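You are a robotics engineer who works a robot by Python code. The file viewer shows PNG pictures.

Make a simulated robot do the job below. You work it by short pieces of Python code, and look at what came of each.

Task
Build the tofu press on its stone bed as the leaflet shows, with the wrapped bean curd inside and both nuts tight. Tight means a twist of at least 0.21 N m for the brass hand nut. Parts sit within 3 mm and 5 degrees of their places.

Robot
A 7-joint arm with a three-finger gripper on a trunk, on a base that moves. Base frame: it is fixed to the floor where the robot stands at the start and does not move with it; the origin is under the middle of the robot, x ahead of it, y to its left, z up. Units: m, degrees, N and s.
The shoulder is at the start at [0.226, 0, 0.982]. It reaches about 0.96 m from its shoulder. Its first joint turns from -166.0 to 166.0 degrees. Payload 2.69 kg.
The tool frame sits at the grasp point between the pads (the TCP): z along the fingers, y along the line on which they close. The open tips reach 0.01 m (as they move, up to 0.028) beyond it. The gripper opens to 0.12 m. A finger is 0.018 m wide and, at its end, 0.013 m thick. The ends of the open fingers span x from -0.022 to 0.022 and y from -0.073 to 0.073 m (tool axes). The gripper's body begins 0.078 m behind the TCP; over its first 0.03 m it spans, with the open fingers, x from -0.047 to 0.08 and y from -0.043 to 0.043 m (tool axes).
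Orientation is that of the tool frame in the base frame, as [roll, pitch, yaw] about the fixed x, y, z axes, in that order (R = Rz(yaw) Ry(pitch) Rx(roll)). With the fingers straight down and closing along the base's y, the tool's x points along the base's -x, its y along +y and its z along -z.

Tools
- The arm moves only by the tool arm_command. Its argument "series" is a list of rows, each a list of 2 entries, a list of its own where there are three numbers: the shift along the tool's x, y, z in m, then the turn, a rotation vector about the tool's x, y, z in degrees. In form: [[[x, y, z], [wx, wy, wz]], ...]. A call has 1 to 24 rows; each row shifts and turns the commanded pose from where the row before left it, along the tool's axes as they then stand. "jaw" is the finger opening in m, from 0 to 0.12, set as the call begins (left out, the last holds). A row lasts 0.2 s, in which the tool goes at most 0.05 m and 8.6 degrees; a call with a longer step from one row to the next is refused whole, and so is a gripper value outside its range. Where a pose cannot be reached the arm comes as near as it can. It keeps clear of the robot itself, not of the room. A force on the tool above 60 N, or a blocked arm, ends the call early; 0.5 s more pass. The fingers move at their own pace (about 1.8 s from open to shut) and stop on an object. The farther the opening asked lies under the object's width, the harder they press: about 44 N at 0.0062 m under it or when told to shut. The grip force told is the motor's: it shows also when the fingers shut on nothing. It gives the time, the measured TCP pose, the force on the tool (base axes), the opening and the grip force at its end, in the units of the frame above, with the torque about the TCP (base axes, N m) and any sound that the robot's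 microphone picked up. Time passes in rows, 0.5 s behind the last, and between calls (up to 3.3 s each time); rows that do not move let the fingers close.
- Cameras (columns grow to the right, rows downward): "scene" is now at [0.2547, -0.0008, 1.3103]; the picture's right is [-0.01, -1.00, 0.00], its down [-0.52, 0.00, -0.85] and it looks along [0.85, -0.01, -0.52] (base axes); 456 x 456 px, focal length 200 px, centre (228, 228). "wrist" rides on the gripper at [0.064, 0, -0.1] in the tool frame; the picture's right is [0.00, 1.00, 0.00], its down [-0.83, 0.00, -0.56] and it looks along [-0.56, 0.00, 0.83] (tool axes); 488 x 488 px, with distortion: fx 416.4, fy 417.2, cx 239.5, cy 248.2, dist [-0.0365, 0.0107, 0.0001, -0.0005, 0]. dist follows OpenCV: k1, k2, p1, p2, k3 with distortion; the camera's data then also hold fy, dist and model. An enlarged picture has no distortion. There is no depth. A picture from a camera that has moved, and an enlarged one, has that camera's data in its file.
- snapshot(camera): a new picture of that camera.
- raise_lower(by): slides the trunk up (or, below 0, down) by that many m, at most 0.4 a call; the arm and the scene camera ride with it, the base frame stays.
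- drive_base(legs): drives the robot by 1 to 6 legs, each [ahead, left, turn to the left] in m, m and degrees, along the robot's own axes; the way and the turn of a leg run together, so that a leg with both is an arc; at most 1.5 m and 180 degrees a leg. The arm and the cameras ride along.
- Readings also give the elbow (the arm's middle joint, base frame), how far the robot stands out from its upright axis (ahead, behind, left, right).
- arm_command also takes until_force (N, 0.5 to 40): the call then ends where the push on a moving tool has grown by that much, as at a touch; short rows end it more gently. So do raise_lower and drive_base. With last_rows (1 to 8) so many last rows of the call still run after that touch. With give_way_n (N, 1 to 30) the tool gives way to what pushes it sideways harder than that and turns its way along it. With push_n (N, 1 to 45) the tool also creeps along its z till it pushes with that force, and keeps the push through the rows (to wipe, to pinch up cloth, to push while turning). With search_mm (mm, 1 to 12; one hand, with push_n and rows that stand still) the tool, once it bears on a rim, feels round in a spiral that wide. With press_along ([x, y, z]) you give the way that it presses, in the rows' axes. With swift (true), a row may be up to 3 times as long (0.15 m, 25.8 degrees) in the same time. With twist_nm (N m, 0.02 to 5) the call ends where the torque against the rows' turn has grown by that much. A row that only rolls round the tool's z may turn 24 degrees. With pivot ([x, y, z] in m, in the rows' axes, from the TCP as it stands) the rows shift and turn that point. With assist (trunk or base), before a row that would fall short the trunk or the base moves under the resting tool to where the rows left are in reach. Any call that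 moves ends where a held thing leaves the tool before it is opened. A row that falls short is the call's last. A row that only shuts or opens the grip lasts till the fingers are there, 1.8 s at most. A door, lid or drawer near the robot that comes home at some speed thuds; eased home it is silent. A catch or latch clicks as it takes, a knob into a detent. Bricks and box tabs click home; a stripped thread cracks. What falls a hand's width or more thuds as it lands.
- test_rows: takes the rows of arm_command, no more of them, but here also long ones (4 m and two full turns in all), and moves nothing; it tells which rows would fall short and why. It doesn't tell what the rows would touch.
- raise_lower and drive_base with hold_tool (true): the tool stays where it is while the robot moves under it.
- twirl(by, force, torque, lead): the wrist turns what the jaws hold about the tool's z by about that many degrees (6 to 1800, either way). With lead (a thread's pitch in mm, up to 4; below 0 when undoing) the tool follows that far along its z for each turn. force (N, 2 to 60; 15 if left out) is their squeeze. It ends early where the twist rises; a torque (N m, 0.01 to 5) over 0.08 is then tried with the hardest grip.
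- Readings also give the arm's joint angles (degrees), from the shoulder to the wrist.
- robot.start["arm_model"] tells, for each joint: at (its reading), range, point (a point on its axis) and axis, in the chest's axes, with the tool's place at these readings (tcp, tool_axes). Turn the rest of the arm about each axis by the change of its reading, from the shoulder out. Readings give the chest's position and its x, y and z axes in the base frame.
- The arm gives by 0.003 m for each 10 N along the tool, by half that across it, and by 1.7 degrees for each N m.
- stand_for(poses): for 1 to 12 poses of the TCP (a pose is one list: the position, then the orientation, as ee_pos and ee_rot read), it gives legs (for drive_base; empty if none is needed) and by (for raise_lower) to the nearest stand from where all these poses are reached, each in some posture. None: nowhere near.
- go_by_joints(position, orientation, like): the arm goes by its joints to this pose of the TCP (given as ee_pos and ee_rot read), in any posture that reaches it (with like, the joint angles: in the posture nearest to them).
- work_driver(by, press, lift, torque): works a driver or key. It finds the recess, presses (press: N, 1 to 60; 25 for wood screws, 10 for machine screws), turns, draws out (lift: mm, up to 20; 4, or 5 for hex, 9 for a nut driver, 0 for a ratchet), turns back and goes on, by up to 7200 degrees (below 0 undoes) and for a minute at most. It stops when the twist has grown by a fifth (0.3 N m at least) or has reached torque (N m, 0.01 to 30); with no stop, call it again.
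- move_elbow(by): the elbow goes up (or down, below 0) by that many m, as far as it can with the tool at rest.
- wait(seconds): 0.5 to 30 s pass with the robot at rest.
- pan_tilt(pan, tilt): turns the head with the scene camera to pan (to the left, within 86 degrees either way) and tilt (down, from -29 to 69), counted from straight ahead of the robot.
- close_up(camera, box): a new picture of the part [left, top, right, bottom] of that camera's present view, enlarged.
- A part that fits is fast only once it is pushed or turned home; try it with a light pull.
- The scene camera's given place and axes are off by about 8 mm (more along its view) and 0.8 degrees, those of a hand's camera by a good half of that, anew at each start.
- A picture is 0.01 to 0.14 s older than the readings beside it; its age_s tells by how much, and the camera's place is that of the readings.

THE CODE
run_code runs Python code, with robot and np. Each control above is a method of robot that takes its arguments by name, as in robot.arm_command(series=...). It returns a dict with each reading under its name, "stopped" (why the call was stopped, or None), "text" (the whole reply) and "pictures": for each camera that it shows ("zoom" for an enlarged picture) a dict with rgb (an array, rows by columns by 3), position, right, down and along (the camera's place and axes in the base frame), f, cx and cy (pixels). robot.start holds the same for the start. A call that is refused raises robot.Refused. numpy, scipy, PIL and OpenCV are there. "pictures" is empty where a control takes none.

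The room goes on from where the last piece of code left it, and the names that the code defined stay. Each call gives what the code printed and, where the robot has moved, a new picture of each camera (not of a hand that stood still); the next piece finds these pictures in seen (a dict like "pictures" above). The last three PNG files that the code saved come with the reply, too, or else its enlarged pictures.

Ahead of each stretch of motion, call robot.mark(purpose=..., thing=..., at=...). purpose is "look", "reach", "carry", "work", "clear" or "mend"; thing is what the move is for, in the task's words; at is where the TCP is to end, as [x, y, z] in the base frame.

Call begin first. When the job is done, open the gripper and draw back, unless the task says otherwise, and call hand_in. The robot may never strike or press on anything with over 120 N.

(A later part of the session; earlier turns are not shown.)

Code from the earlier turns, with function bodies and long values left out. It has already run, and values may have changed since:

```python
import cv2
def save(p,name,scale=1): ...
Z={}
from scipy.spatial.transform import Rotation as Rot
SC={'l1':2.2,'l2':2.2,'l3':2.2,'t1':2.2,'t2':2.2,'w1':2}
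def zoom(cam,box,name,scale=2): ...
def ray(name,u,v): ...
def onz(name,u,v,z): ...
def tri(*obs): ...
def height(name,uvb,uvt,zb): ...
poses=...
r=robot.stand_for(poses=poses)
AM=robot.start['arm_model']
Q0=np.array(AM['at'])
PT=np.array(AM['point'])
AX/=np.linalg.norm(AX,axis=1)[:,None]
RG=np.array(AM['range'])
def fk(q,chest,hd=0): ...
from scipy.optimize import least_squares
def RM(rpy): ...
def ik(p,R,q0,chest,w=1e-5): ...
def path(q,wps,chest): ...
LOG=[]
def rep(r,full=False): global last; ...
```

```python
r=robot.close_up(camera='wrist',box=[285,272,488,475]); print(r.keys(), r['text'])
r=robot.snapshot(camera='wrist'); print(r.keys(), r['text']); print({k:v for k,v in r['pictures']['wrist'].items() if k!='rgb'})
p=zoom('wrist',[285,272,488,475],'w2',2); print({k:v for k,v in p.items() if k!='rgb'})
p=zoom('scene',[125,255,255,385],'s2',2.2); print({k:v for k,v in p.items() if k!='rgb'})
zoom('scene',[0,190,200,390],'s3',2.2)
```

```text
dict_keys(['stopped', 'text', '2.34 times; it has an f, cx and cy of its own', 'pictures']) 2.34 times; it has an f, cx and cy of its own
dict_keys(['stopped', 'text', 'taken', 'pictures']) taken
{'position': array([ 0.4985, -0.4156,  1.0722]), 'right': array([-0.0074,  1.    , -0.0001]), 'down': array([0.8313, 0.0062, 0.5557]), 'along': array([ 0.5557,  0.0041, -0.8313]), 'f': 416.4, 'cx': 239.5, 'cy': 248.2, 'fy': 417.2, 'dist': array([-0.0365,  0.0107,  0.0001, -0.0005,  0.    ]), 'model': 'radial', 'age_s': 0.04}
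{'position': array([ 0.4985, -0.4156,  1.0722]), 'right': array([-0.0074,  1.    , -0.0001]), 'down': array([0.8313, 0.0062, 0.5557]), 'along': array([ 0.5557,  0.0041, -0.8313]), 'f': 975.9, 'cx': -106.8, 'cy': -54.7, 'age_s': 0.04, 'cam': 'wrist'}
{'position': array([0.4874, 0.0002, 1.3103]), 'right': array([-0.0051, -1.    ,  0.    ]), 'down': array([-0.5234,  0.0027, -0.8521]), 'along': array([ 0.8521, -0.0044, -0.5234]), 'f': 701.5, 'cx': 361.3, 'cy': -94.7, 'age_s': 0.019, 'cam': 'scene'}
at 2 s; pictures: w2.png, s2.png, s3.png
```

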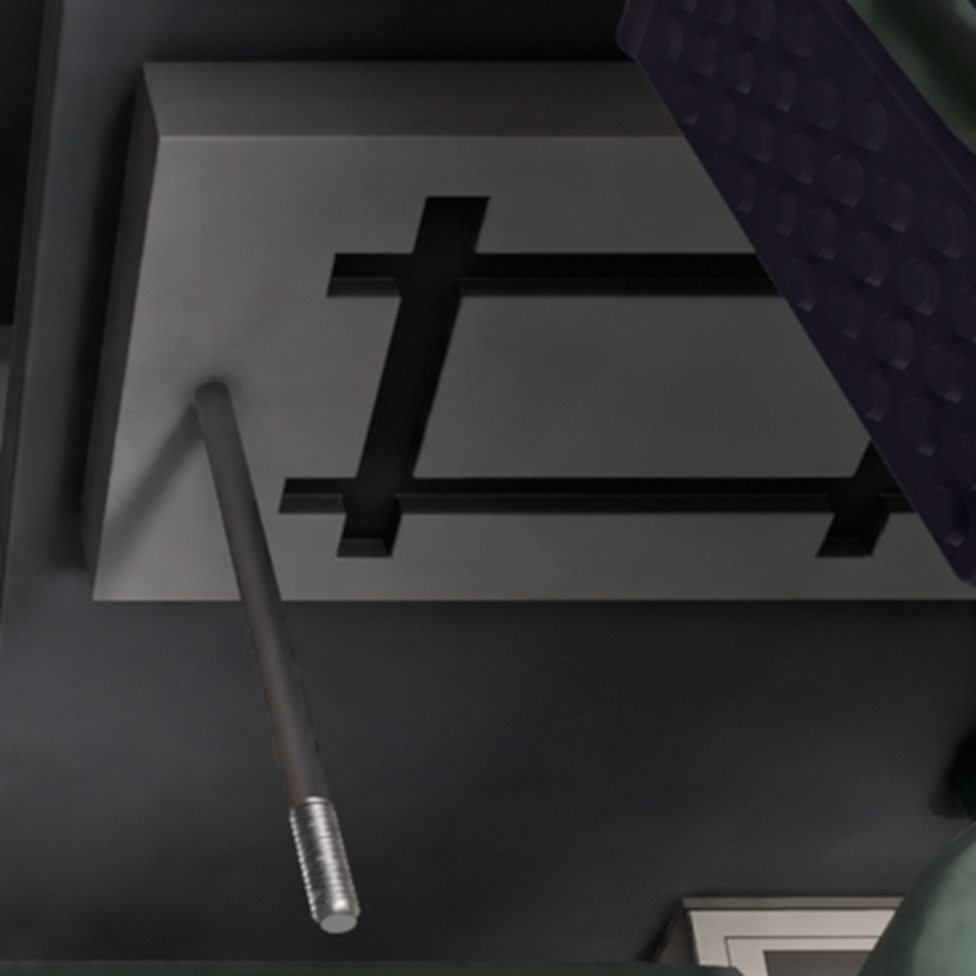

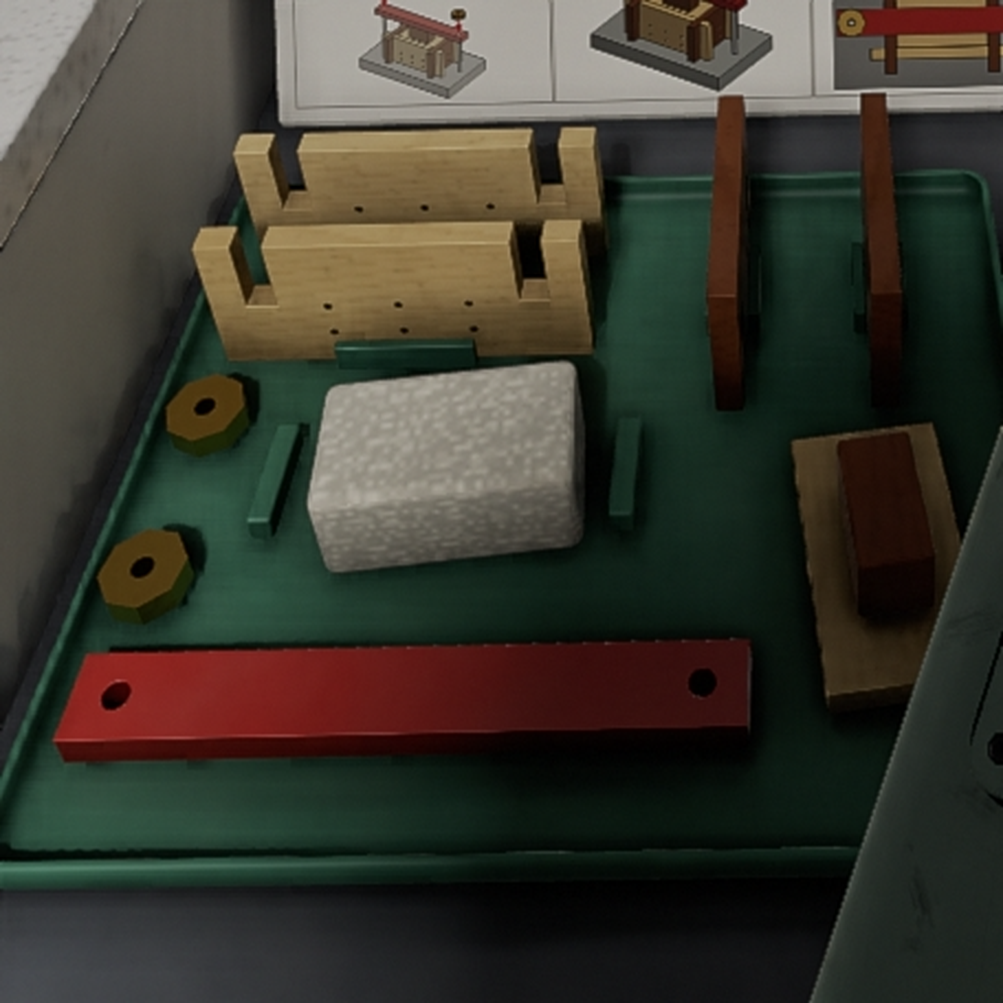

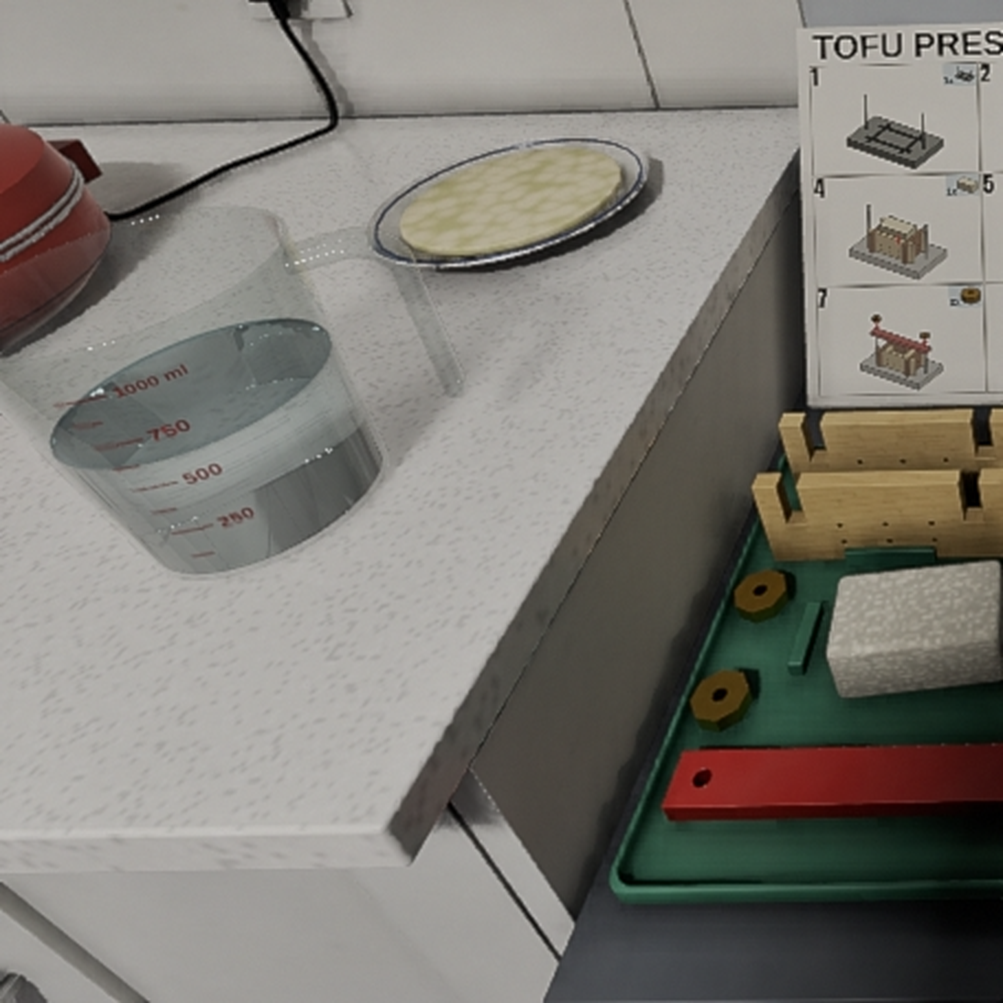

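```python
print('counter',tri(('c2',174,278),('s3',387,829)))
print('nuts',tri(('t1',283,422),('s2',204,407)),tri(('t1',223,577),('s2',142,568)))
print('bar holes',tri(('t1',205,698),('s2',115,695)),tri(('t1',937,679),('s2',702,682)))
print('long1',tri(('t1',266,214),('s2',192,247)),tri(('t1',774,200),('s2',582,238)))
print('long2',tri(('t1',308,116),('s2',234,153)),tri(('t1',788,104),('s2',598,143)))
print('dark',tri(('t2',189,299),('s2',708,296)),tri(('t2',198,97),('s2',718,97)))
print('bed',tri(('w1',87,737),('w2',161,137)),tri(('w1',221,802),('w2',335,254)),tri(('w1',286,771),('w2',428,198)))
print('jug',onz('s3',260,510,.9),onz('s3',385,465,.9),onz('s3',200,575,.9), height('s3',(385,465),(280,215),.9))
print('leaflet',tri(('c1',272,0),('s3',798,45)))
for r,p in ((robot.start,Z['w1']),(last,Z['w2'])):
    R=RM(r['ee_rot']); print(r['ee_pos'],r['ee_rot'],R.T@(p['position']-r['ee_pos']),R.T@p['right'],R.T@p['down'],R.T@p['along'])
```

```text
counter (array([0.689 , 0.2886, 0.8985]), [0.0017, 0.0017])
nuts (array([0.8975, 0.2398, 0.761 ]), [0.0018, 0.0018]) (array([0.827 , 0.2401, 0.7624]), [0.0017, 0.0017])
bar holes (array([0.782 , 0.2339, 0.76  ]), [0.0018, 0.0018]) (array([0.7844, 0.0296, 0.7625]), [0.0015, 0.0015])
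long1 (array([0.9325, 0.2449, 0.8167]), [0.0016, 0.0016]) (array([0.9348, 0.0844, 0.819 ]), [0.0014, 0.0014])
long2 (array([0.9834, 0.2429, 0.8195]), [0.0014, 0.0014]) (array([0.9903, 0.084 , 0.8183]), [0.0011, 0.0011])
dark (array([0.9075, 0.031 , 0.8157]), [0.0017, 0.0017]) (array([1.0219, 0.0312, 0.8162]), [0.0018, 0.0018])
bed (array([ 0.7611, -0.3386,  0.7686]), [0.0015, 0.0015]) (array([ 0.7933, -0.2976,  0.7688]), [0.0013, 0.0013]) (array([ 0.7764, -0.2813,  0.7695]), [0.0014, 0.0014])
jug [0.8436 0.4531 0.9   ] [0.874  0.4083 0.9   ] [0.8042 0.4526 0.9   ] (array([0.874 , 0.4083, 0.9   ]), array([0.8818, 0.4006, 1.0559]))
leaflet (array([1.2021, 0.2608, 1.0026]), [0.0006, 0.0006])
[0.3274, -0.4178, 0.9724] [180.0, 0.1, 179.9] [ 0.0641  0.0006 -0.0999] [0.0052 1.     0.0017] [-0.8319  0.0054 -0.5548] [-0.5548  0.0015  0.832 ]
[0.5627, -0.4168, 0.9718] [179.9, 0.0, -179.8] [ 0.0642  0.0016 -0.1004] [0.0039 1.     0.0018] [-0.8313  0.0043 -0.5557] [-0.5557  0.0007  0.8313]
at 2 s; pictures: none, as the robot has not moved
```

```python
CP=np.array([0.5625,-0.4164,0.9722]); CR=RM([180,0,180.15])
def RY(y): return RM([180,0,y])
def dense(wps,blend=0.03):
    # wps: list of (p,R); corners rounded
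    P=[CP]+[np.array(w[0],float) for w in wps]; Rs=[CR]+[w[1] for w in wps]
    def at(i,s):
        rv=Rot.from_matrix(Rs[i+1]@Rs[i].T).as_rotvec()
        return P[i]+s*(P[i+1]-P[i]),Rot.from_rotvec(rv*s).as_matrix()@Rs[i]
    L=[max(np.linalg.norm(P[i+1]-P[i]),1e-9) for i in range(len(P)-1)]
    out=[]
    for i in range(len(L)):
        a=min(blend,.45*L[i],.45*L[i-1])/L[i] if i>0 else 0
        b=min(blend,.45*L[i],.45*L[i+1]) if i<len(L)-1 else 0
        for s in np.linspace(a,1-b/L[i],200): out.append(at(i,s))
        if b>0:
            A,RA=at(i,1-b/L[i]);B,RB=at(i+1,b/L[i+1]);rv=Rot.from_matrix(RB@RA.T).as_rotvec()
            for s in np.linspace(0,1,100)[1:-1]:
                out.append(((1-s)**2*A+2*s*(1-s)*P[i+1]+s*s*B,Rot.from_rotvec(rv*s).as_matrix()@RA))
    return out
def plan(wps,v=0.04,w=8.0,blend=0.03,nmin=1):
    D=dense(wps,blend)
    Pp=np.array([d[0] for d in D]);RR=Rot.from_matrix(np.array([d[1] for d in D]))
    c=np.maximum(np.linalg.norm(np.diff(Pp,axis=0),axis=1)/v,np.degrees((RR[1:]*RR[:-1].inv()).magnitude())/w)
    S=np.r_[0,np.cumsum(c)];T=S[-1]
    n=nmin
    while True:
        prof=np.array([min(1,(k+1)/2.5,(n-k)/2.5) for k in range(n)])
        if prof.sum()>=T:break
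        n+=1
    ss=np.cumsum(prof)/prof.sum()*T
    rows=[];p,R=CP,CR;poses=[]
    for k,s in enumerate(ss):
        j=len(D)-1 if k==n-1 else int(np.argmin(abs(S-s)))
        p1,R1=D[j]
        rows.append([(R.T@(p1-p)).tolist(),np.degrees(Rot.from_matrix(R.T@R1).as_rotvec()).tolist()])
        p,R=p1,R1;poses.append((p,R))
    return rows,poses
def go(wps,v=0.04,w=8.0,blend=0.03,nmin=1,still=0,**kw):
    global CP,CR
    rows,poses=plan(wps,v,w,blend,nmin)
    rows+= [[[0,0,0],[0,0,0]]]*still; poses+=[poses[-1]]*still
    for i in range(0,len(rows),24):
        r=robot.arm_command(series=rows[i:i+24],**kw); kw.pop('jaw',None)
        CP,CR=poses[min(i+24,len(rows))-1]
        rep(r)
        if r['stopped']:
            print(r['text']); CP=np.array(r['ee_pos']); break
    print('rows',len(rows),'err mm',(np.array(r['ee_pos'])-CP)*1e3,'deg',np.degrees(Rot.from_matrix(RM(r['ee_rot'])@CR.T).as_rotvec()))
    ex=[k for k in r if k not in robot.start]
    if ex: print({k:r[k] for k in ex})
    return r
def zoom(cam,box,name,scale=2,gain=1):
    r=robot.close_up(camera=cam,box=box)
    p=r['pictures']['zoom']; Z[name]=p; SC[name]=scale; p['cam']=cam
    p['st']=len(LOG); p['ee']=(np.array(last['ee_pos']),RM(last['ee_rot'])); p['cmd']=(CP.copy(),CR.copy())
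    save({'rgb':255*(p['rgb']/255.)**(1/gain)},name+'.png',scale); return p
for n in ('w2','s2','s3'):
    p=Z[n];p['st']=len(LOG); p['ee']=(np.array(last['ee_pos']),RM(last['ee_rot'])); p['cmd']=(CP.copy(),CR.copy())
rows,_=plan([([0.92,0.157,0.93],RY(90))]); print(robot.test_rows(series=rows)['text'])
robot.mark(purpose='reach',thing='long wall',at=[0.92,0.157,0.835])
r=go([([0.69,-0.20,0.972],RY(158))])
```

```text
every row is in reach
t 4.1 pos [0.6891, -0.2012, 0.9717] rot [-179.9, -0.2, 157.9] F [-0.5, -0.1, 0.3] T [0.0, 0.0, -0.01] gap 0.12 0.1 elb [0.7744, 0.1357, 1.0991] q [-27.7, 105.8, 56.8, 127.6, -123.9, -104.4, -87.0]  
rows 8 err mm [-0.9 -1.2 -0.3] deg [-0.0176  0.2229 -0.0998]
{"joints allow a turn about the tool's z of": [260.0, -90.0]}
at 4 s; pictures: scene, wrist
```

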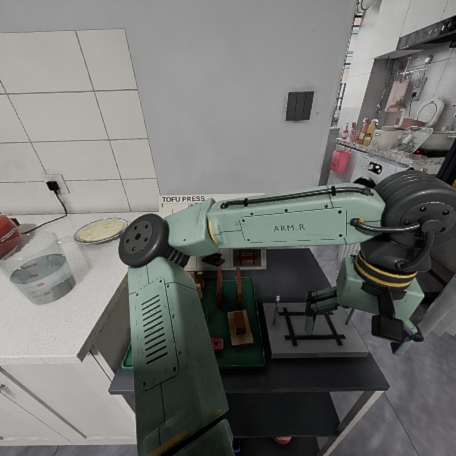

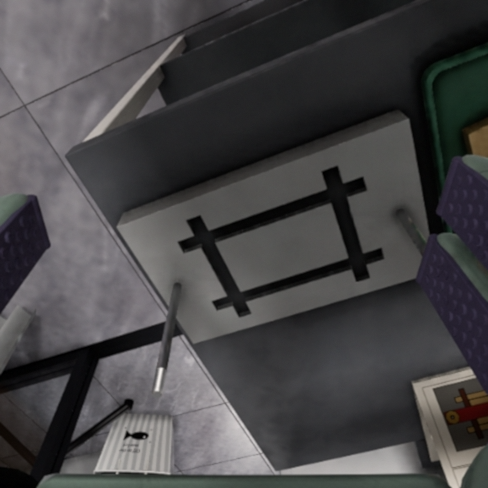

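```python
zoom('wrist',[110,90,430,410],'w3',2,1.5)
zoom('scene',[262,250,392,380],'s4',2.2,1.5)
r=go([([0.80,-0.03,0.972],RY(112))])
zoom('wrist',[0,0,488,488],'w4f',2,1.5)
```

```text
t 6.2 pos [0.801, -0.0311, 0.9714] rot [-179.9, 0.0, 111.9] F [0.1, 0.3, -0.4] T [0.0, -0.01, -0.03] gap 0.12 0.1 elb [0.6536, 0.2826, 1.1023] q [-60.8, 107.3, 60.8, 121.9, -120.9, -103.8, -1.2]  
rows 8 err mm [ 1.  -1.1 -0.6] deg [-0.0374  0.0928 -0.1   ]
{"joints allow a turn about the tool's z of": [180.0, -70.0]}
at 6 s; pictures: scene, wrist, w3.png, s4.png, w4f.png
```

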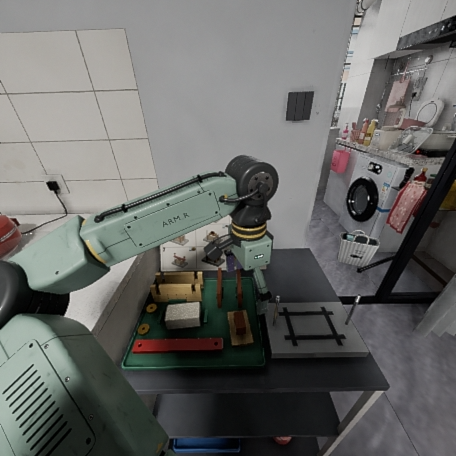

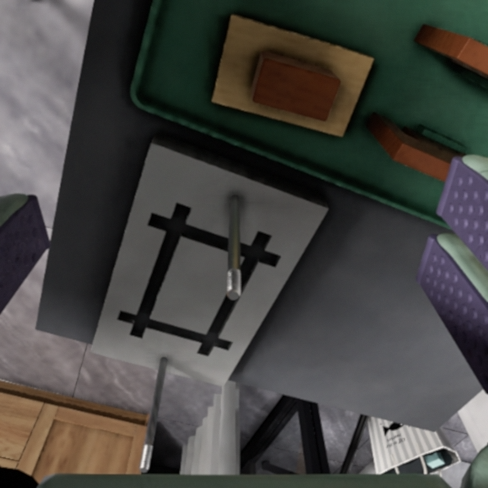

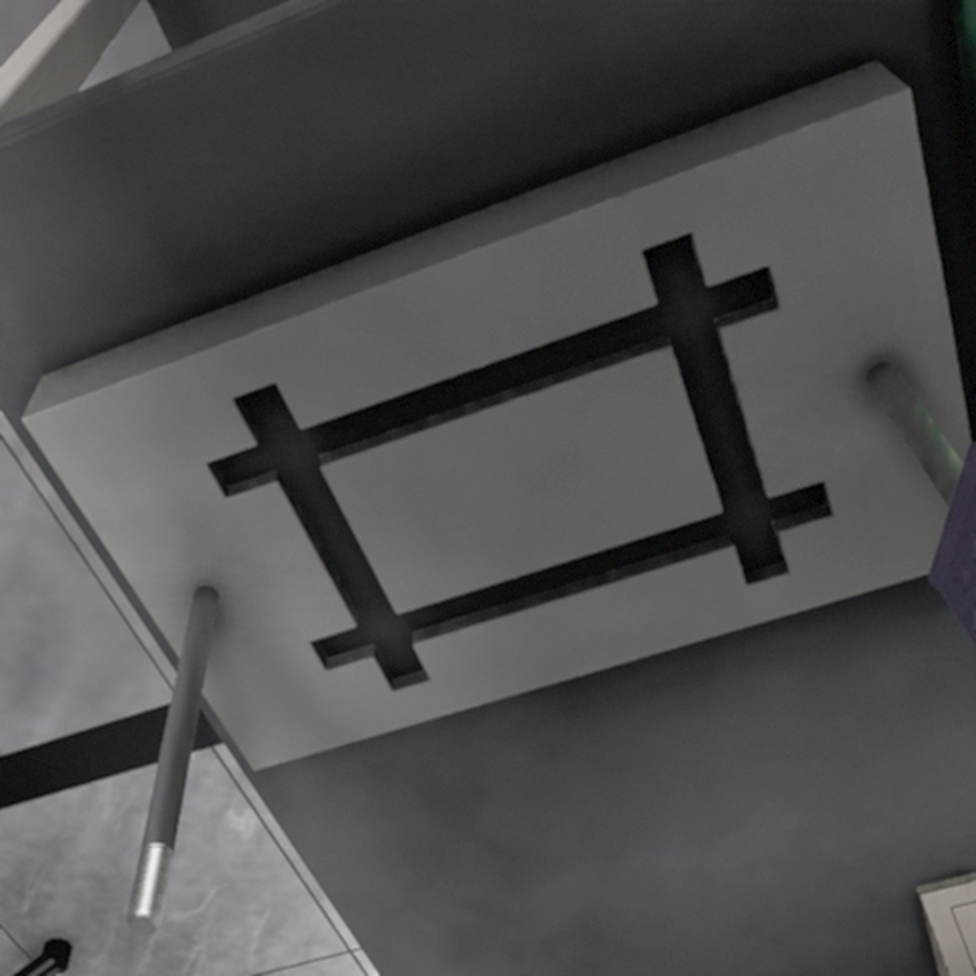

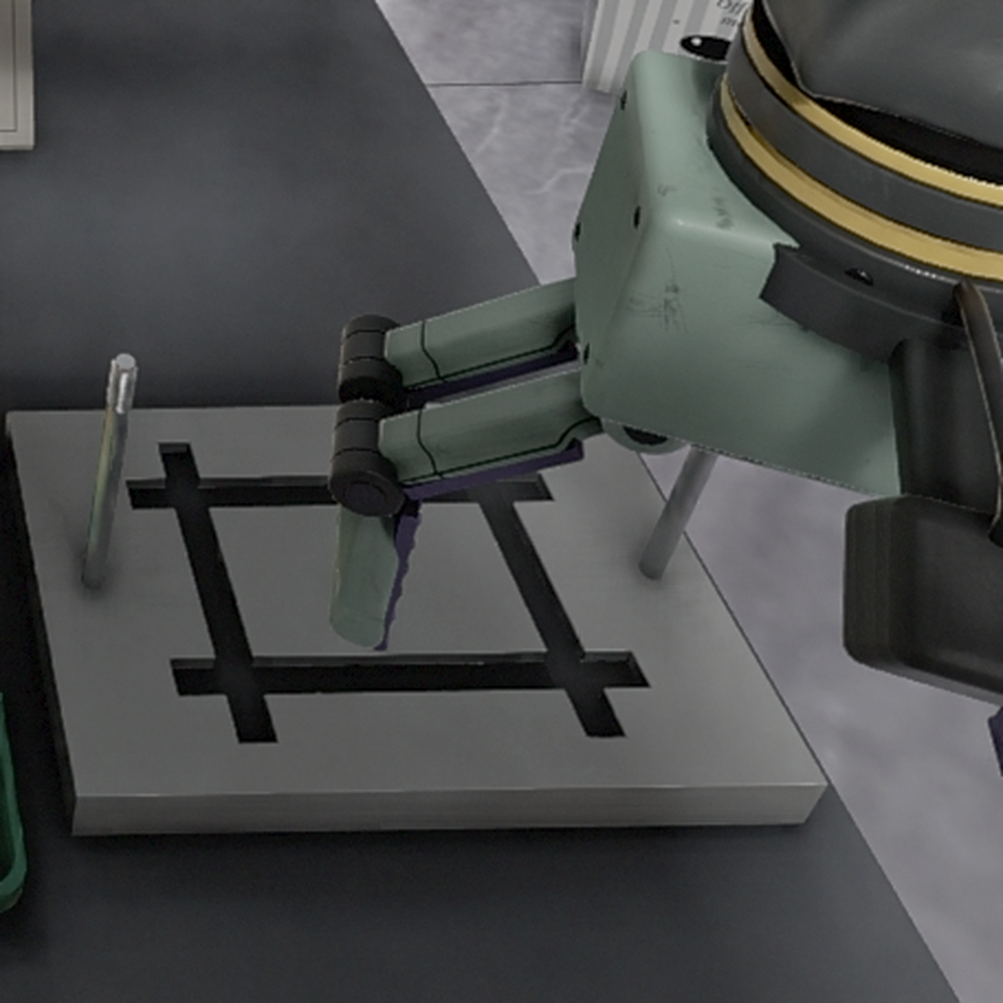

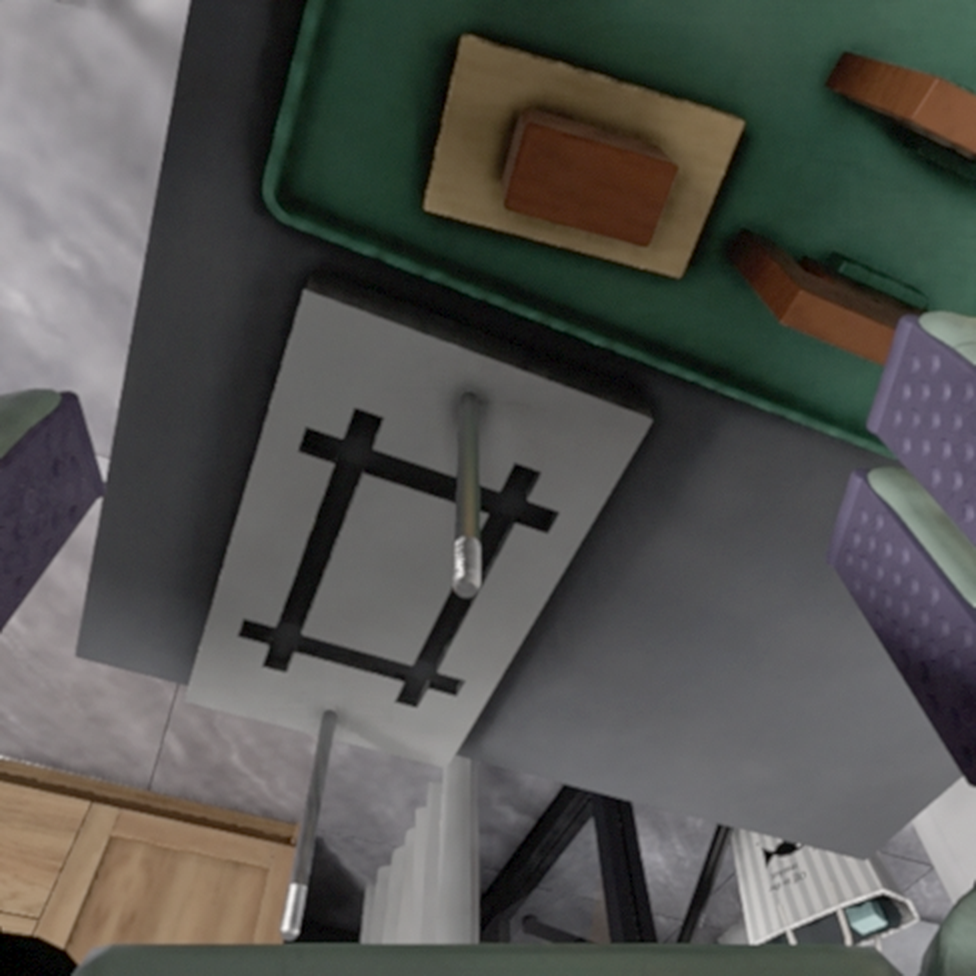

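```python
zoom('wrist',[80,135,335,390],'w4',2,1.5)
zoom('wrist',[200,0,460,260],'w4l',2,1.5)
zoom('scene',[265,270,375,380],'s5',2.2,1.5)
```

```text
at 6 s; pictures: w4.png, w4l.png, s5.png
```

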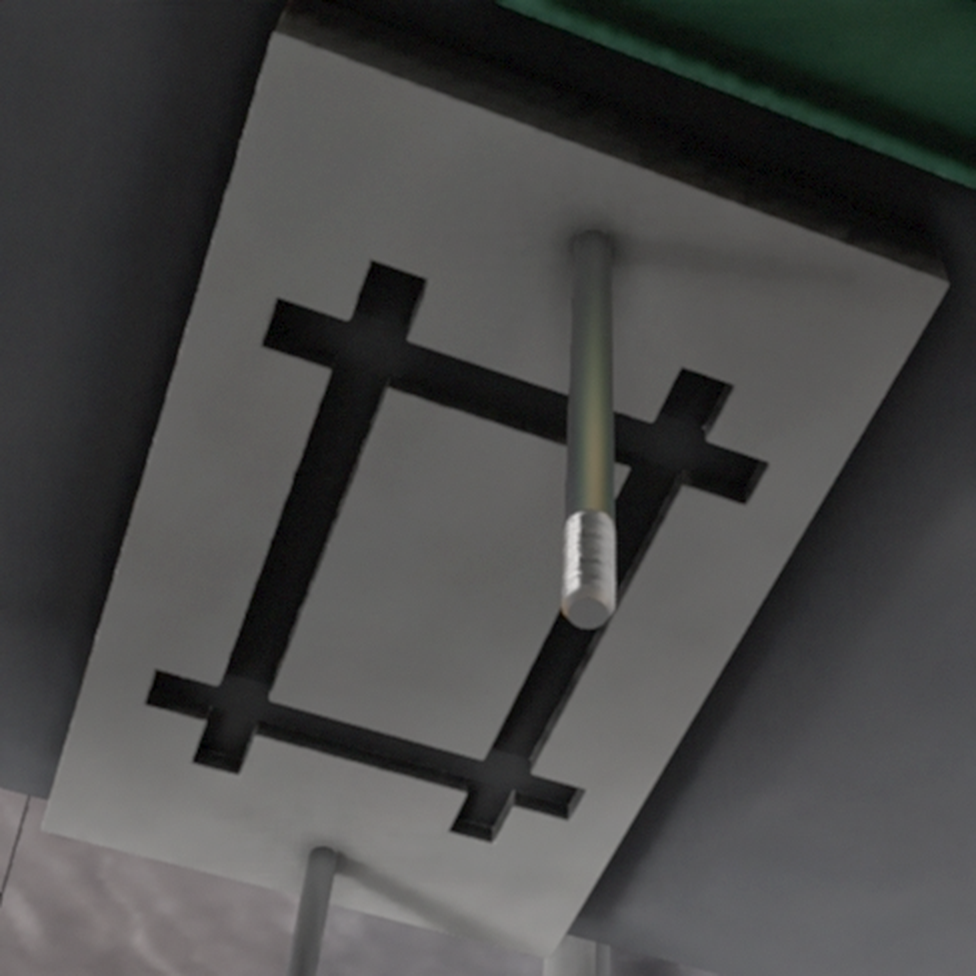

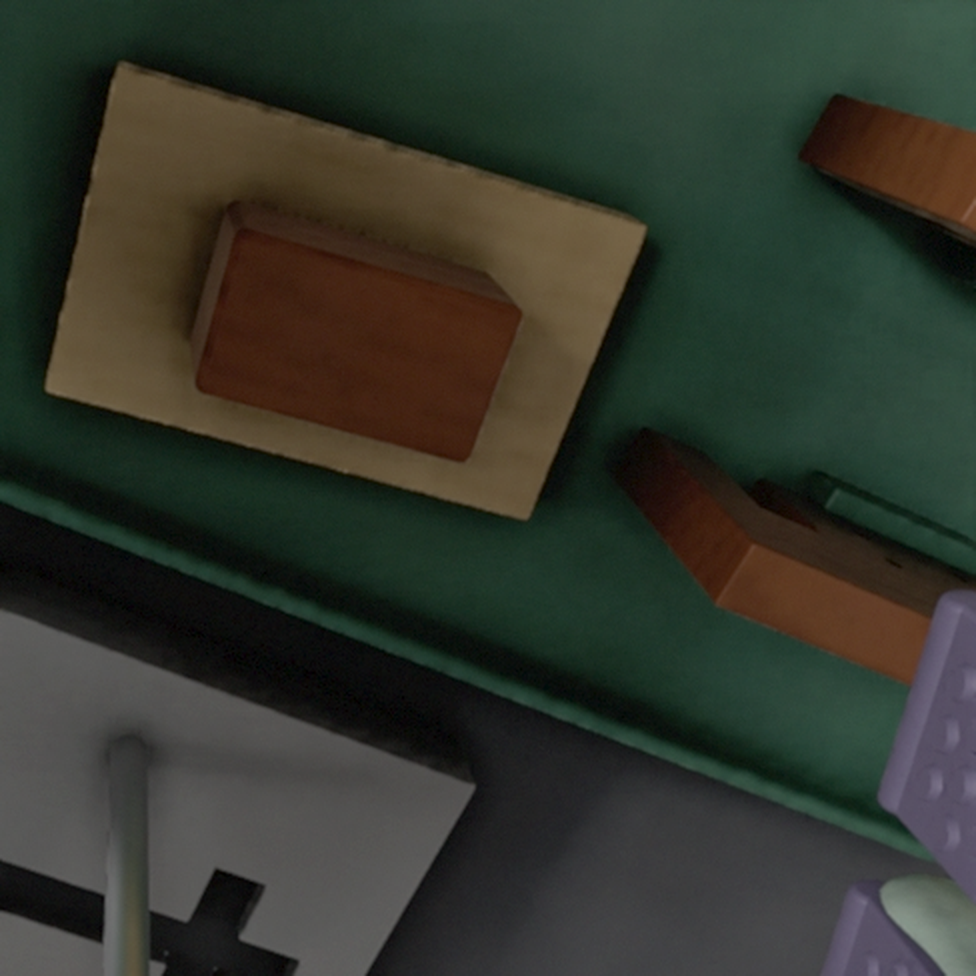

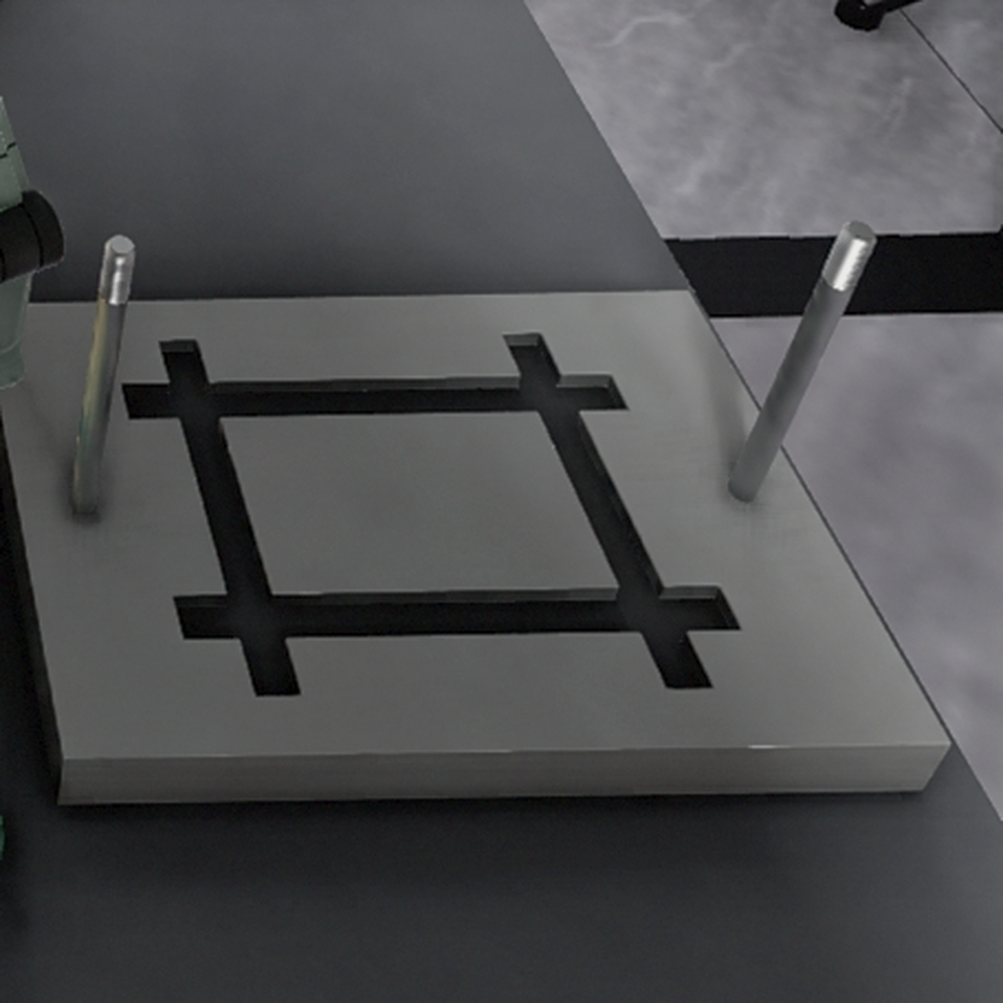

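```python
zoom('scene',[125,245,260,380],'s5t',2.2,1.5)
zoom('scene',[185,205,305,325],'s5h',2.2,1.5)
zoom('wrist',[90,260,310,480],'w4p',2,1.5)
```

```text
at 6 s; pictures: s5t.png, s5h.png, w4p.png
```

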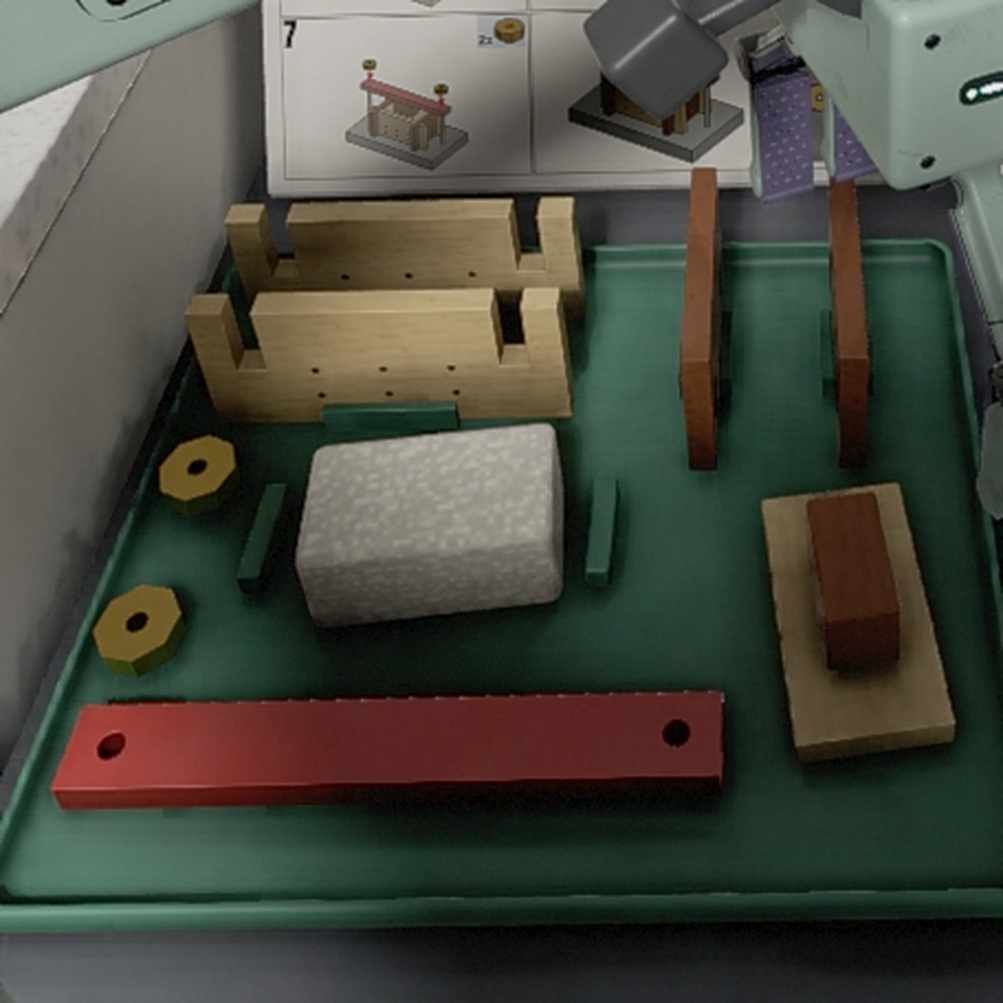

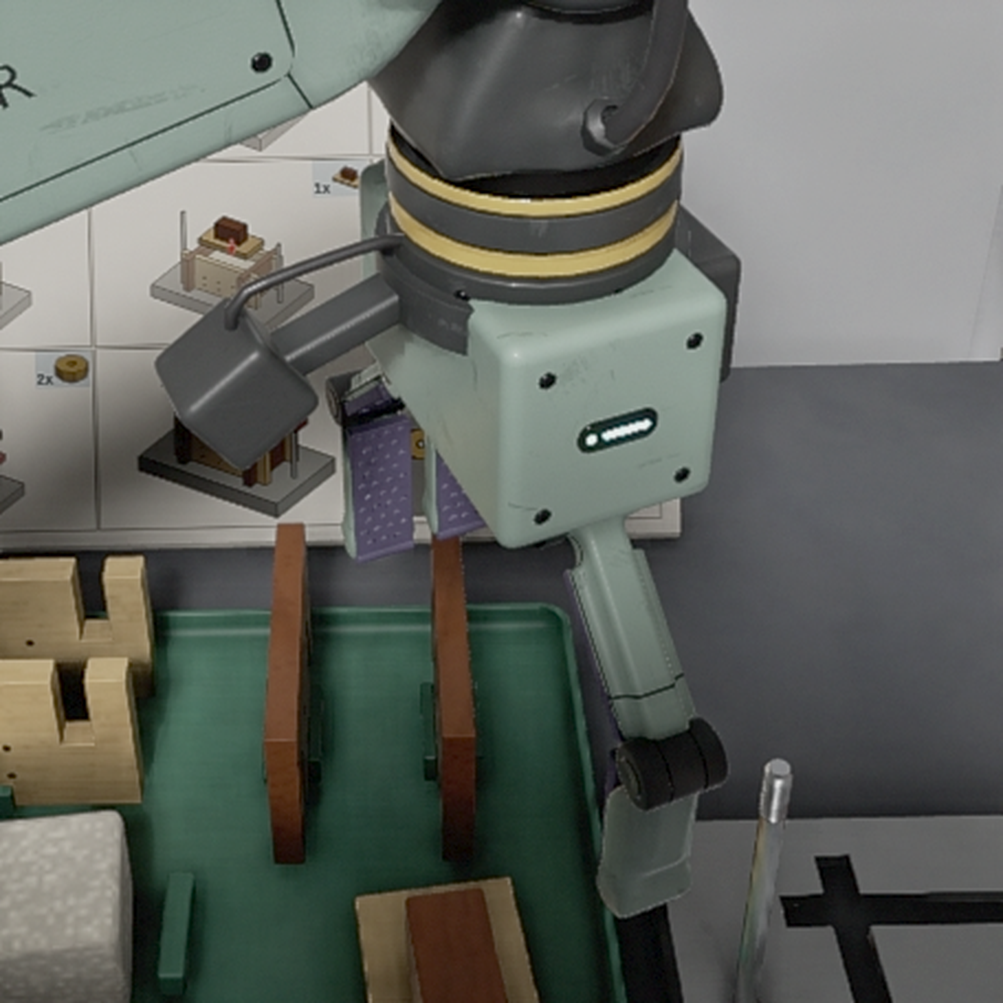

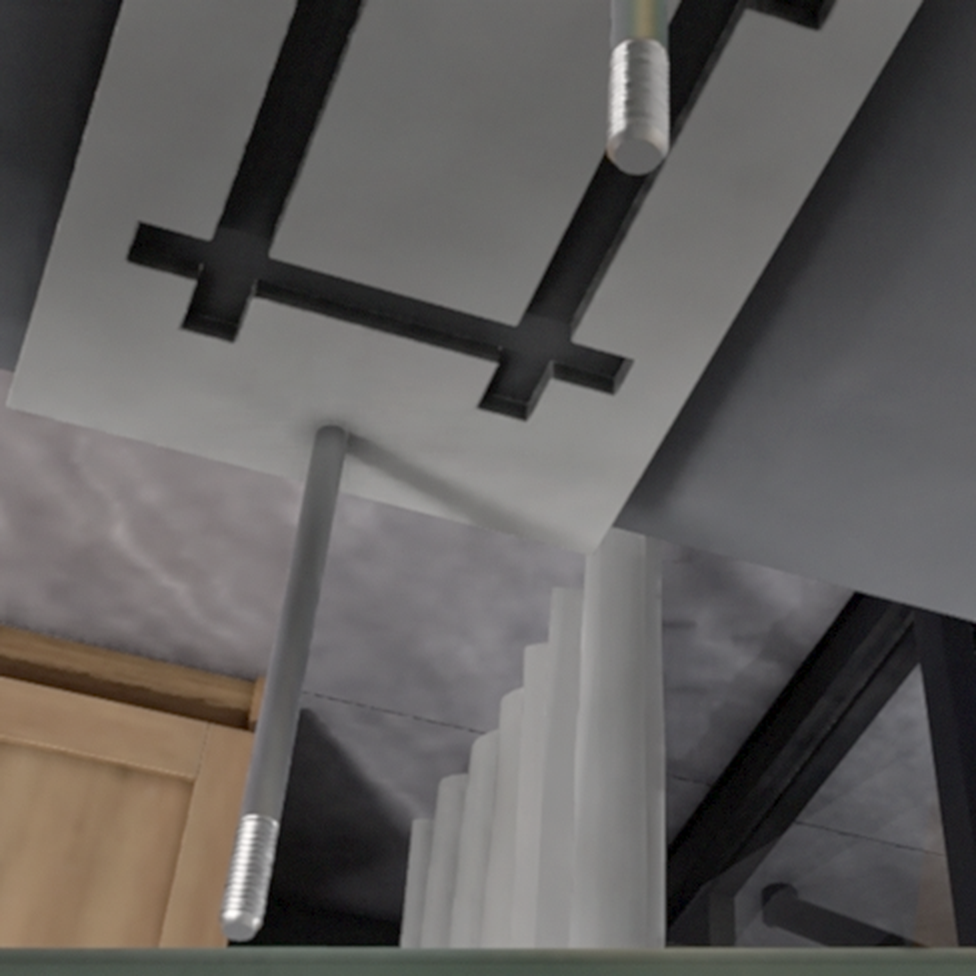

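```python
PAR={};PRI={};OBS=[]
def par(name,val,sig):
    PAR[name]=np.array(val,float); PRI[name]=(np.array(val,float),np.ones(len(val))*np.array(sig,float))
def rv(x): return cv2.Rodrigues(np.asarray(x,float))[0]
def lg(R): return Rot.from_matrix(R).as_rotvec()
def camR(p):
    M=np.array([p['right'],p['down'],p['along']]).T;U,_,V=np.linalg.svd(M);return U@V
for n in ('w2','w3','w4'):
    p=Z[n];P,R=p['ee'];print(n,R.T@(p['position']-P),(R.T@camR(p)).T.ravel(), p['position'])
for n in ('s2','s4','s5'): print(Z[n]['position'],Z[n]['along'])
a=np.arcsin(0.556)
MR=np.array([[0,1,0],[-np.cos(a),0,-np.sin(a)],[-np.sin(a),0,np.cos(a)]]).T; MP=np.array([0.064,0,-0.1])
SP=Z['s5']['position'].copy();SR=camR(Z['s5'])
par('wm',[0]*6,[.004]*3+[.008]*3);par('sm',[0]*6,[.008]*3+[.014]*3)
T0={}
def addstop(name):
    p=Z[name];k='st%d'%p['st']
    if k in T0 and (p['cam']!='wrist' or T0[k][2]): return k
    P,R=p['ee'];Pc,Rc=p['cmd']
    if p['cam']=='wrist':
        R2=camR(p)@MR.T;Rm=rv((lg(R@Rc.T)+lg(R2@Rc.T))/2)@Rc
        Pm=(P+p['position']-Rm@MP)/2
    else: Pm,Rm=P,R
    T0[k]=(Pm,Rm,p['cam']=='wrist');par(k,[0]*6,[.0004]*3+[.0013]*3);return k
def tool(k,Q=PAR): return T0[k][0]+Q[k][:3],rv(Q[k][3:])@T0[k][1]
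def cam(name,Q=PAR):
    p=Z[name]
    if p['cam']=='scene': return SP+Q['sm'][:3]+np.array([0,0,p.get('dz',0)]),rv(Q['sm'][3:])@SR
    P,R=tool(addstop(name),Q); return P+R@(MP+Q['wm'][:3]),R@rv(Q['wm'][3:])@MR
def proj(name,X,Q=PAR,c=None):
    p=Z[name];o,R=c or cam(name,Q);x=(np.atleast_2d(X)-o)@R
    return (x[:,:2]/x[:,2:]*p['f']+[p['cx'],p['cy']])*SC[name]
def ray(name,u,v):
    p=Z[name];s=SC[name];o,R=cam(name)
    d=R@np.array([(u/s-p['cx'])/p['f'],(v/s-p['cy'])/p['f'],1]);return o,d/np.linalg.norm(d)
def obs(name,fn,pts,sig=1.5):
    if Z[name]['cam']=='wrist': addstop(name)
    OBS.append((name,fn,[p[0] for p in pts],np.array([p[1] for p in pts],float),sig))
def solve(show=(),keys=None,use=None,verbose=True):
    keys=keys or list(PAR);idx={};n=0
    use=use or OBS
    for k in keys: idx[k]=slice(n,n+len(PAR[k]));n+=len(PAR[k])
    x0=np.concatenate([PAR[k] for k in keys]);m=np.concatenate([PRI[k][0] for k in keys]);s=np.concatenate([PRI[k][1] for k in keys])
    def f(x):
        Q=dict(PAR);Q.update({k:x[idx[k]] for k in keys})
        return np.concatenate([((proj(nm,fn(Q,ids),Q)-uv)/sg).ravel() for nm,fn,ids,uv,sg in use]+[(x-m)/s])
    S=least_squares(f,x0,x_scale=np.minimum(s,.005),loss='soft_l1',f_scale=2.5,max_nfev=40)
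    for k in keys: PAR[k]=S.x[idx[k]].copy()
    sd=np.sqrt(np.diag(np.linalg.inv(S.jac.T@S.jac)))
    if verbose:
      out=[]
      for nm,fn,ids,uv,sg in use:
        e=np.linalg.norm(proj(nm,fn(PAR,ids))-uv,axis=1);out.append('%s/%s %.1f(%.1f@%d)'%(nm,fn.__name__,np.sqrt((e**2).mean()),e.max(),e.argmax()))
      print('; '.join(out))
    for k in show: print(k,PAR[k],'\n   +-',sd[idx[k]])
def place(pose,L):
    return np.array(L)@rv([0,0,pose[3]]).T+pose[:3]
par('bed',[.812,-.228,.784,0],.05)
par('bedd',[.0725,.115,.035,.055,.006,.0765,.057,.097,.118,.024],.01)
def bed(Q,ids):
    A,B,ga,gb,gw,gl,gs,pb,ph,th=Q['bedd'];L=[]
    for t,*s in ids:
        if t=='c':L.append([s[0]*A,s[1]*B,0])
        if t=='b':L.append([s[0]*A,s[1]*B,-th])
        if t=='s':L.append([s[0]*gs,s[1]*(gb+s[2]*gw),0])
        if t=='l':L.append([s[0]*(ga+s[2]*gw),s[1]*gl,0])
        if t=='i':L.append([s[0]*(ga-gw),s[1]*(gb-gw),0])
        if t=='p':L.append([0,s[0]*pb,ph])
    return place(Q['bed'],L)
obs('w3',bed,[(('c',-1,-1),(21,417)),(('c',-1,1),(911,88)),(('c',1,-1),(254,770)),(('s',-1,-1,1),(234,399)),(('s',-1,-1,-1),(275,384)),(('s',1,-1,1),(394,690)),(('s',1,-1,-1),(430,679)),(('s',-1,1,-1),(642,252)),(('s',-1,1,1),(692,233)),(('s',1,1,-1),(747,584)),(('s',1,1,1),(789,572)),(('l',-1,-1,1),(207,464)),(('l',-1,-1,-1),(226,497)),(('l',-1,1,1),(770,266)),(('l',-1,1,-1),(778,306)),(('l',1,-1,-1),(311,643)),(('l',1,-1,1),(326,670)),(('l',1,1,-1),(825,482)),(('l',1,1,1),(832,514)),(('i',-1,-1),(320,464)),(('i',-1,1),(670,343)),(('i',1,1),(723,514)),(('i',1,-1),(398,616)),(('p',-1),(141,924)),(('b',-1,1),(877,61)),(('b',-1,-1),(43,376))])
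obs('w2',bed,[(('c',-1,-1),(161,137)),(('c',1,-1),(94,599)),(('s',-1,-1,1),(428,198)),(('s',-1,-1,-1),(490,197)),(('s',1,-1,1),(337,556)),(('s',1,-1,-1),(390,556)),(('s',1,1,-1),(817,556)),(('s',1,1,1),(871,555)),(('l',-1,-1,1),(335,254)),(('l',-1,-1,-1),(327,296)),(('l',1,-1,-1),(285,479)),(('l',1,-1,1),(278,513)),(('i',-1,-1),(461,296)),(('i',1,-1),(414,478)),(('p',-1),(339,923)),(('b',-1,-1),(144,63))])
obs('w4',bed,[(('c',-1,1),(274,32)),(('c',1,1),(949,283)),(('c',-1,-1),(42,829)),(('c',1,-1),(553,957)),(('l',-1,1,1),(372,261)),(('l',-1,1,-1),(427,279)),(('l',-1,-1,1),(192,762)),(('l',-1,-1,-1),(238,773)),(('l',1,1,-1),(682,368)),(('l',1,1,1),(734,386)),(('l',1,-1,-1),(450,830)),(('l',1,-1,1),(493,841)),(('s',-1,1,1),(278,298)),(('s',-1,1,-1),(262,345)),(('s',1,1,1),(769,463)),(('s',1,1,-1),(746,503)),(('s',-1,-1,-1),(157,670)),(('s',-1,-1,1),(145,703)),(('s',1,-1,-1),(585,789)),(('s',1,-1,1),(568,819)),(('i',-1,1),(387,386)),(('i',-1,-1),(269,701)),(('i',1,-1),(486,761)),(('p',1),(587,611))])
obs('w4p',bed,[(('p',1),(636,154)),(('p',-1),(241,930))])
obs('s5',bed,[(('c',-1,1),(63,759)),(('c',-1,-1),(951,744)),(('c',1,-1),(691,290)),(('b',-1,1),(59,804)),(('b',-1,-1),(923,790)),(('s',1,1,1),(159,341)),(('s',1,1,-1),(196,340)),(('s',-1,1,1),(256,696)),(('s',-1,1,-1),(301,694)),(('s',1,-1,-1),(502,335)),(('s',1,-1,1),(540,333)),(('s',-1,-1,-1),(668,688)),(('s',-1,-1,1),(713,687)),(('l',1,1,1),(121,384)),(('l',1,1,-1),(128,419)),(('l',1,-1,1),(610,375)),(('l',1,-1,-1),(628,409)),(('l',-1,1,-1),(173,597)),(('l',-1,1,1),(183,639)),(('l',-1,-1,-1),(718,586)),(('l',-1,-1,1),(741,629)),(('p',1),(119,245)),(('p',-1),(860,231))])
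# lid
par('floor',[.763],.02)
par('lid',[.822,-.038,.774,.12],.1);par('lidd',[.049,.028,.011,.025,.013,.03],.01)
def lidL(Q,ids):
    a,b,t,ha,hb,hh=Q['lidd']
    return [{'t':[s0*a,s1*b,0],'b':[s0*a,s1*b,-t],'h':[s0*ha,s1*hb,hh]}[k] for k,s0,s1 in ids]
def lid(Q,ids): return place(Q['lid'],lidL(Q,ids))
obs('w4l',lid,[(('t',-1,1),(118,66)),(('t',1,1),(647,227)),(('t',1,-1),(528,520)),(('t',-1,-1),(45,391)),(('h',-1,1),(238,226)),(('h',1,1),(524,310)),(('h',1,-1),(467,463)),(('h',-1,-1),(195,389))],2)
obs('s5t',lid,[(('t',1,1),(762,499)),(('t',1,-1),(899,483)),(('t',-1,-1),(956,725)),(('t',-1,1),(798,747)),(('b',-1,1),(799,762)),(('b',-1,-1),(953,741)),(('h',1,1),(807,499)),(('h',1,-1),(875,491)),(('h',-1,-1),(900,615)),(('h',-1,1),(826,623))],2)
# finger pads (tool frame)
par('fing',[.06,.009,.009,.013],[.001,.002,.001,.001])
def mkfing(name,key='fing'):
    k=addstop(name)
    def fing(Q,ids):
        g,z,w,c=Q[key];P,R=tool(k,Q)
        return np.array([[i*c+j*w,s*g,z] for s,i,j in ids])@R.T+P
    return fing
solve(['wm','sm','bed','bedd','lid','lidd'])
ids=[(-1,0,1),(-1,0,-1),(1,1,1),(1,1,-1),(1,-1,1),(1,-1,-1)]
print(proj('w4f',mkfing('w4f')(PAR,ids)))
for k in T0: print(k,PAR[k])
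zoom('wrist',[0,170,110,280],'fL',2,1.5);zoom('wrist',[338,145,488,295],'fR',2,1.5)
```

```text
w2 [ 0.0642  0.0016 -0.1004] [ 0.0039  1.      0.0018 -0.8314  0.0043 -0.5557 -0.5557  0.0007  0.8314] [ 0.4985 -0.4156  1.0722]
w3 [ 0.0661  0.0017 -0.1001] [ 0.0066  1.     -0.     -0.8308  0.0054 -0.5565 -0.5565  0.0037  0.8308] [ 0.6289 -0.1747  1.072 ]
w4 [ 0.0667 -0.0018 -0.1019] [ 0.0035  1.     -0.0011 -0.8313  0.0023 -0.5559 -0.5559  0.0028  0.8313] [0.7746 0.0302 1.0733]
[0.4874 0.0002 1.3103] [ 0.8521 -0.0044 -0.5234]
[0.4878 0.0001 1.3106] [ 0.8522 -0.0044 -0.5233]
[0.4878 0.0002 1.3104] [ 0.8522 -0.0044 -0.5232]
w3/bed 1.3(2.2@21); w2/bed 1.3(2.3@13); w4/bed 1.1(2.1@3); w4p/bed 1.6(2.2@1); s5/bed 1.2(2.8@2); w4l/lid 1.0(1.4@1); s5t/lid 1.3(1.9@6)
wm [-0.0018 -0.0001 -0.0012 -0.0031 -0.0045 -0.0067] 
   +- [0.002  0.0017 0.0036 0.0011 0.0013 0.0039]
sm [ 0.0031 -0.0032 -0.0045  0.0287 -0.0068  0.0122] 
   +- [0.0028 0.0028 0.0039 0.0021 0.0022 0.0041]
bed [ 0.8326 -0.2158  0.7765  0.0088] 
   +- [0.001  0.001  0.0039 0.0039]
bedd [0.0741 0.1205 0.0357 0.0574 0.0063 0.08   0.058  0.1011 0.1183 0.0237] 
   +- [0.0004 0.0005 0.0002 0.0003 0.0001 0.0004 0.0003 0.0005 0.0006 0.0004]
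lid [ 0.8353 -0.0184  0.7682  0.131 ] 
   +- [0.0016 0.0017 0.004  0.0046]
lidd [0.0503 0.0284 0.0105 0.0254 0.0135 0.0305] 
   +- [0.0003 0.0002 0.0012 0.0002 0.0002 0.0007]
[[ 68.4078 375.8981]
 [ 99.2108 478.1657]
 [902.4201 295.3449]
 [867.2258 409.5097]
 [853.3519 454.5145]
 [825.4079 545.1606]]
st2 [ 0.0002 -0.0001  0.0001 -0.0008  0.      0.0007]
st1 [-0.0002  0.0001 -0.0002  0.0003  0.     -0.0002]
st3 [-0.0001  0.0001  0.0001  0.0003 -0.0004 -0.0004]
at 6 s; pictures: fL.png, fR.png
```

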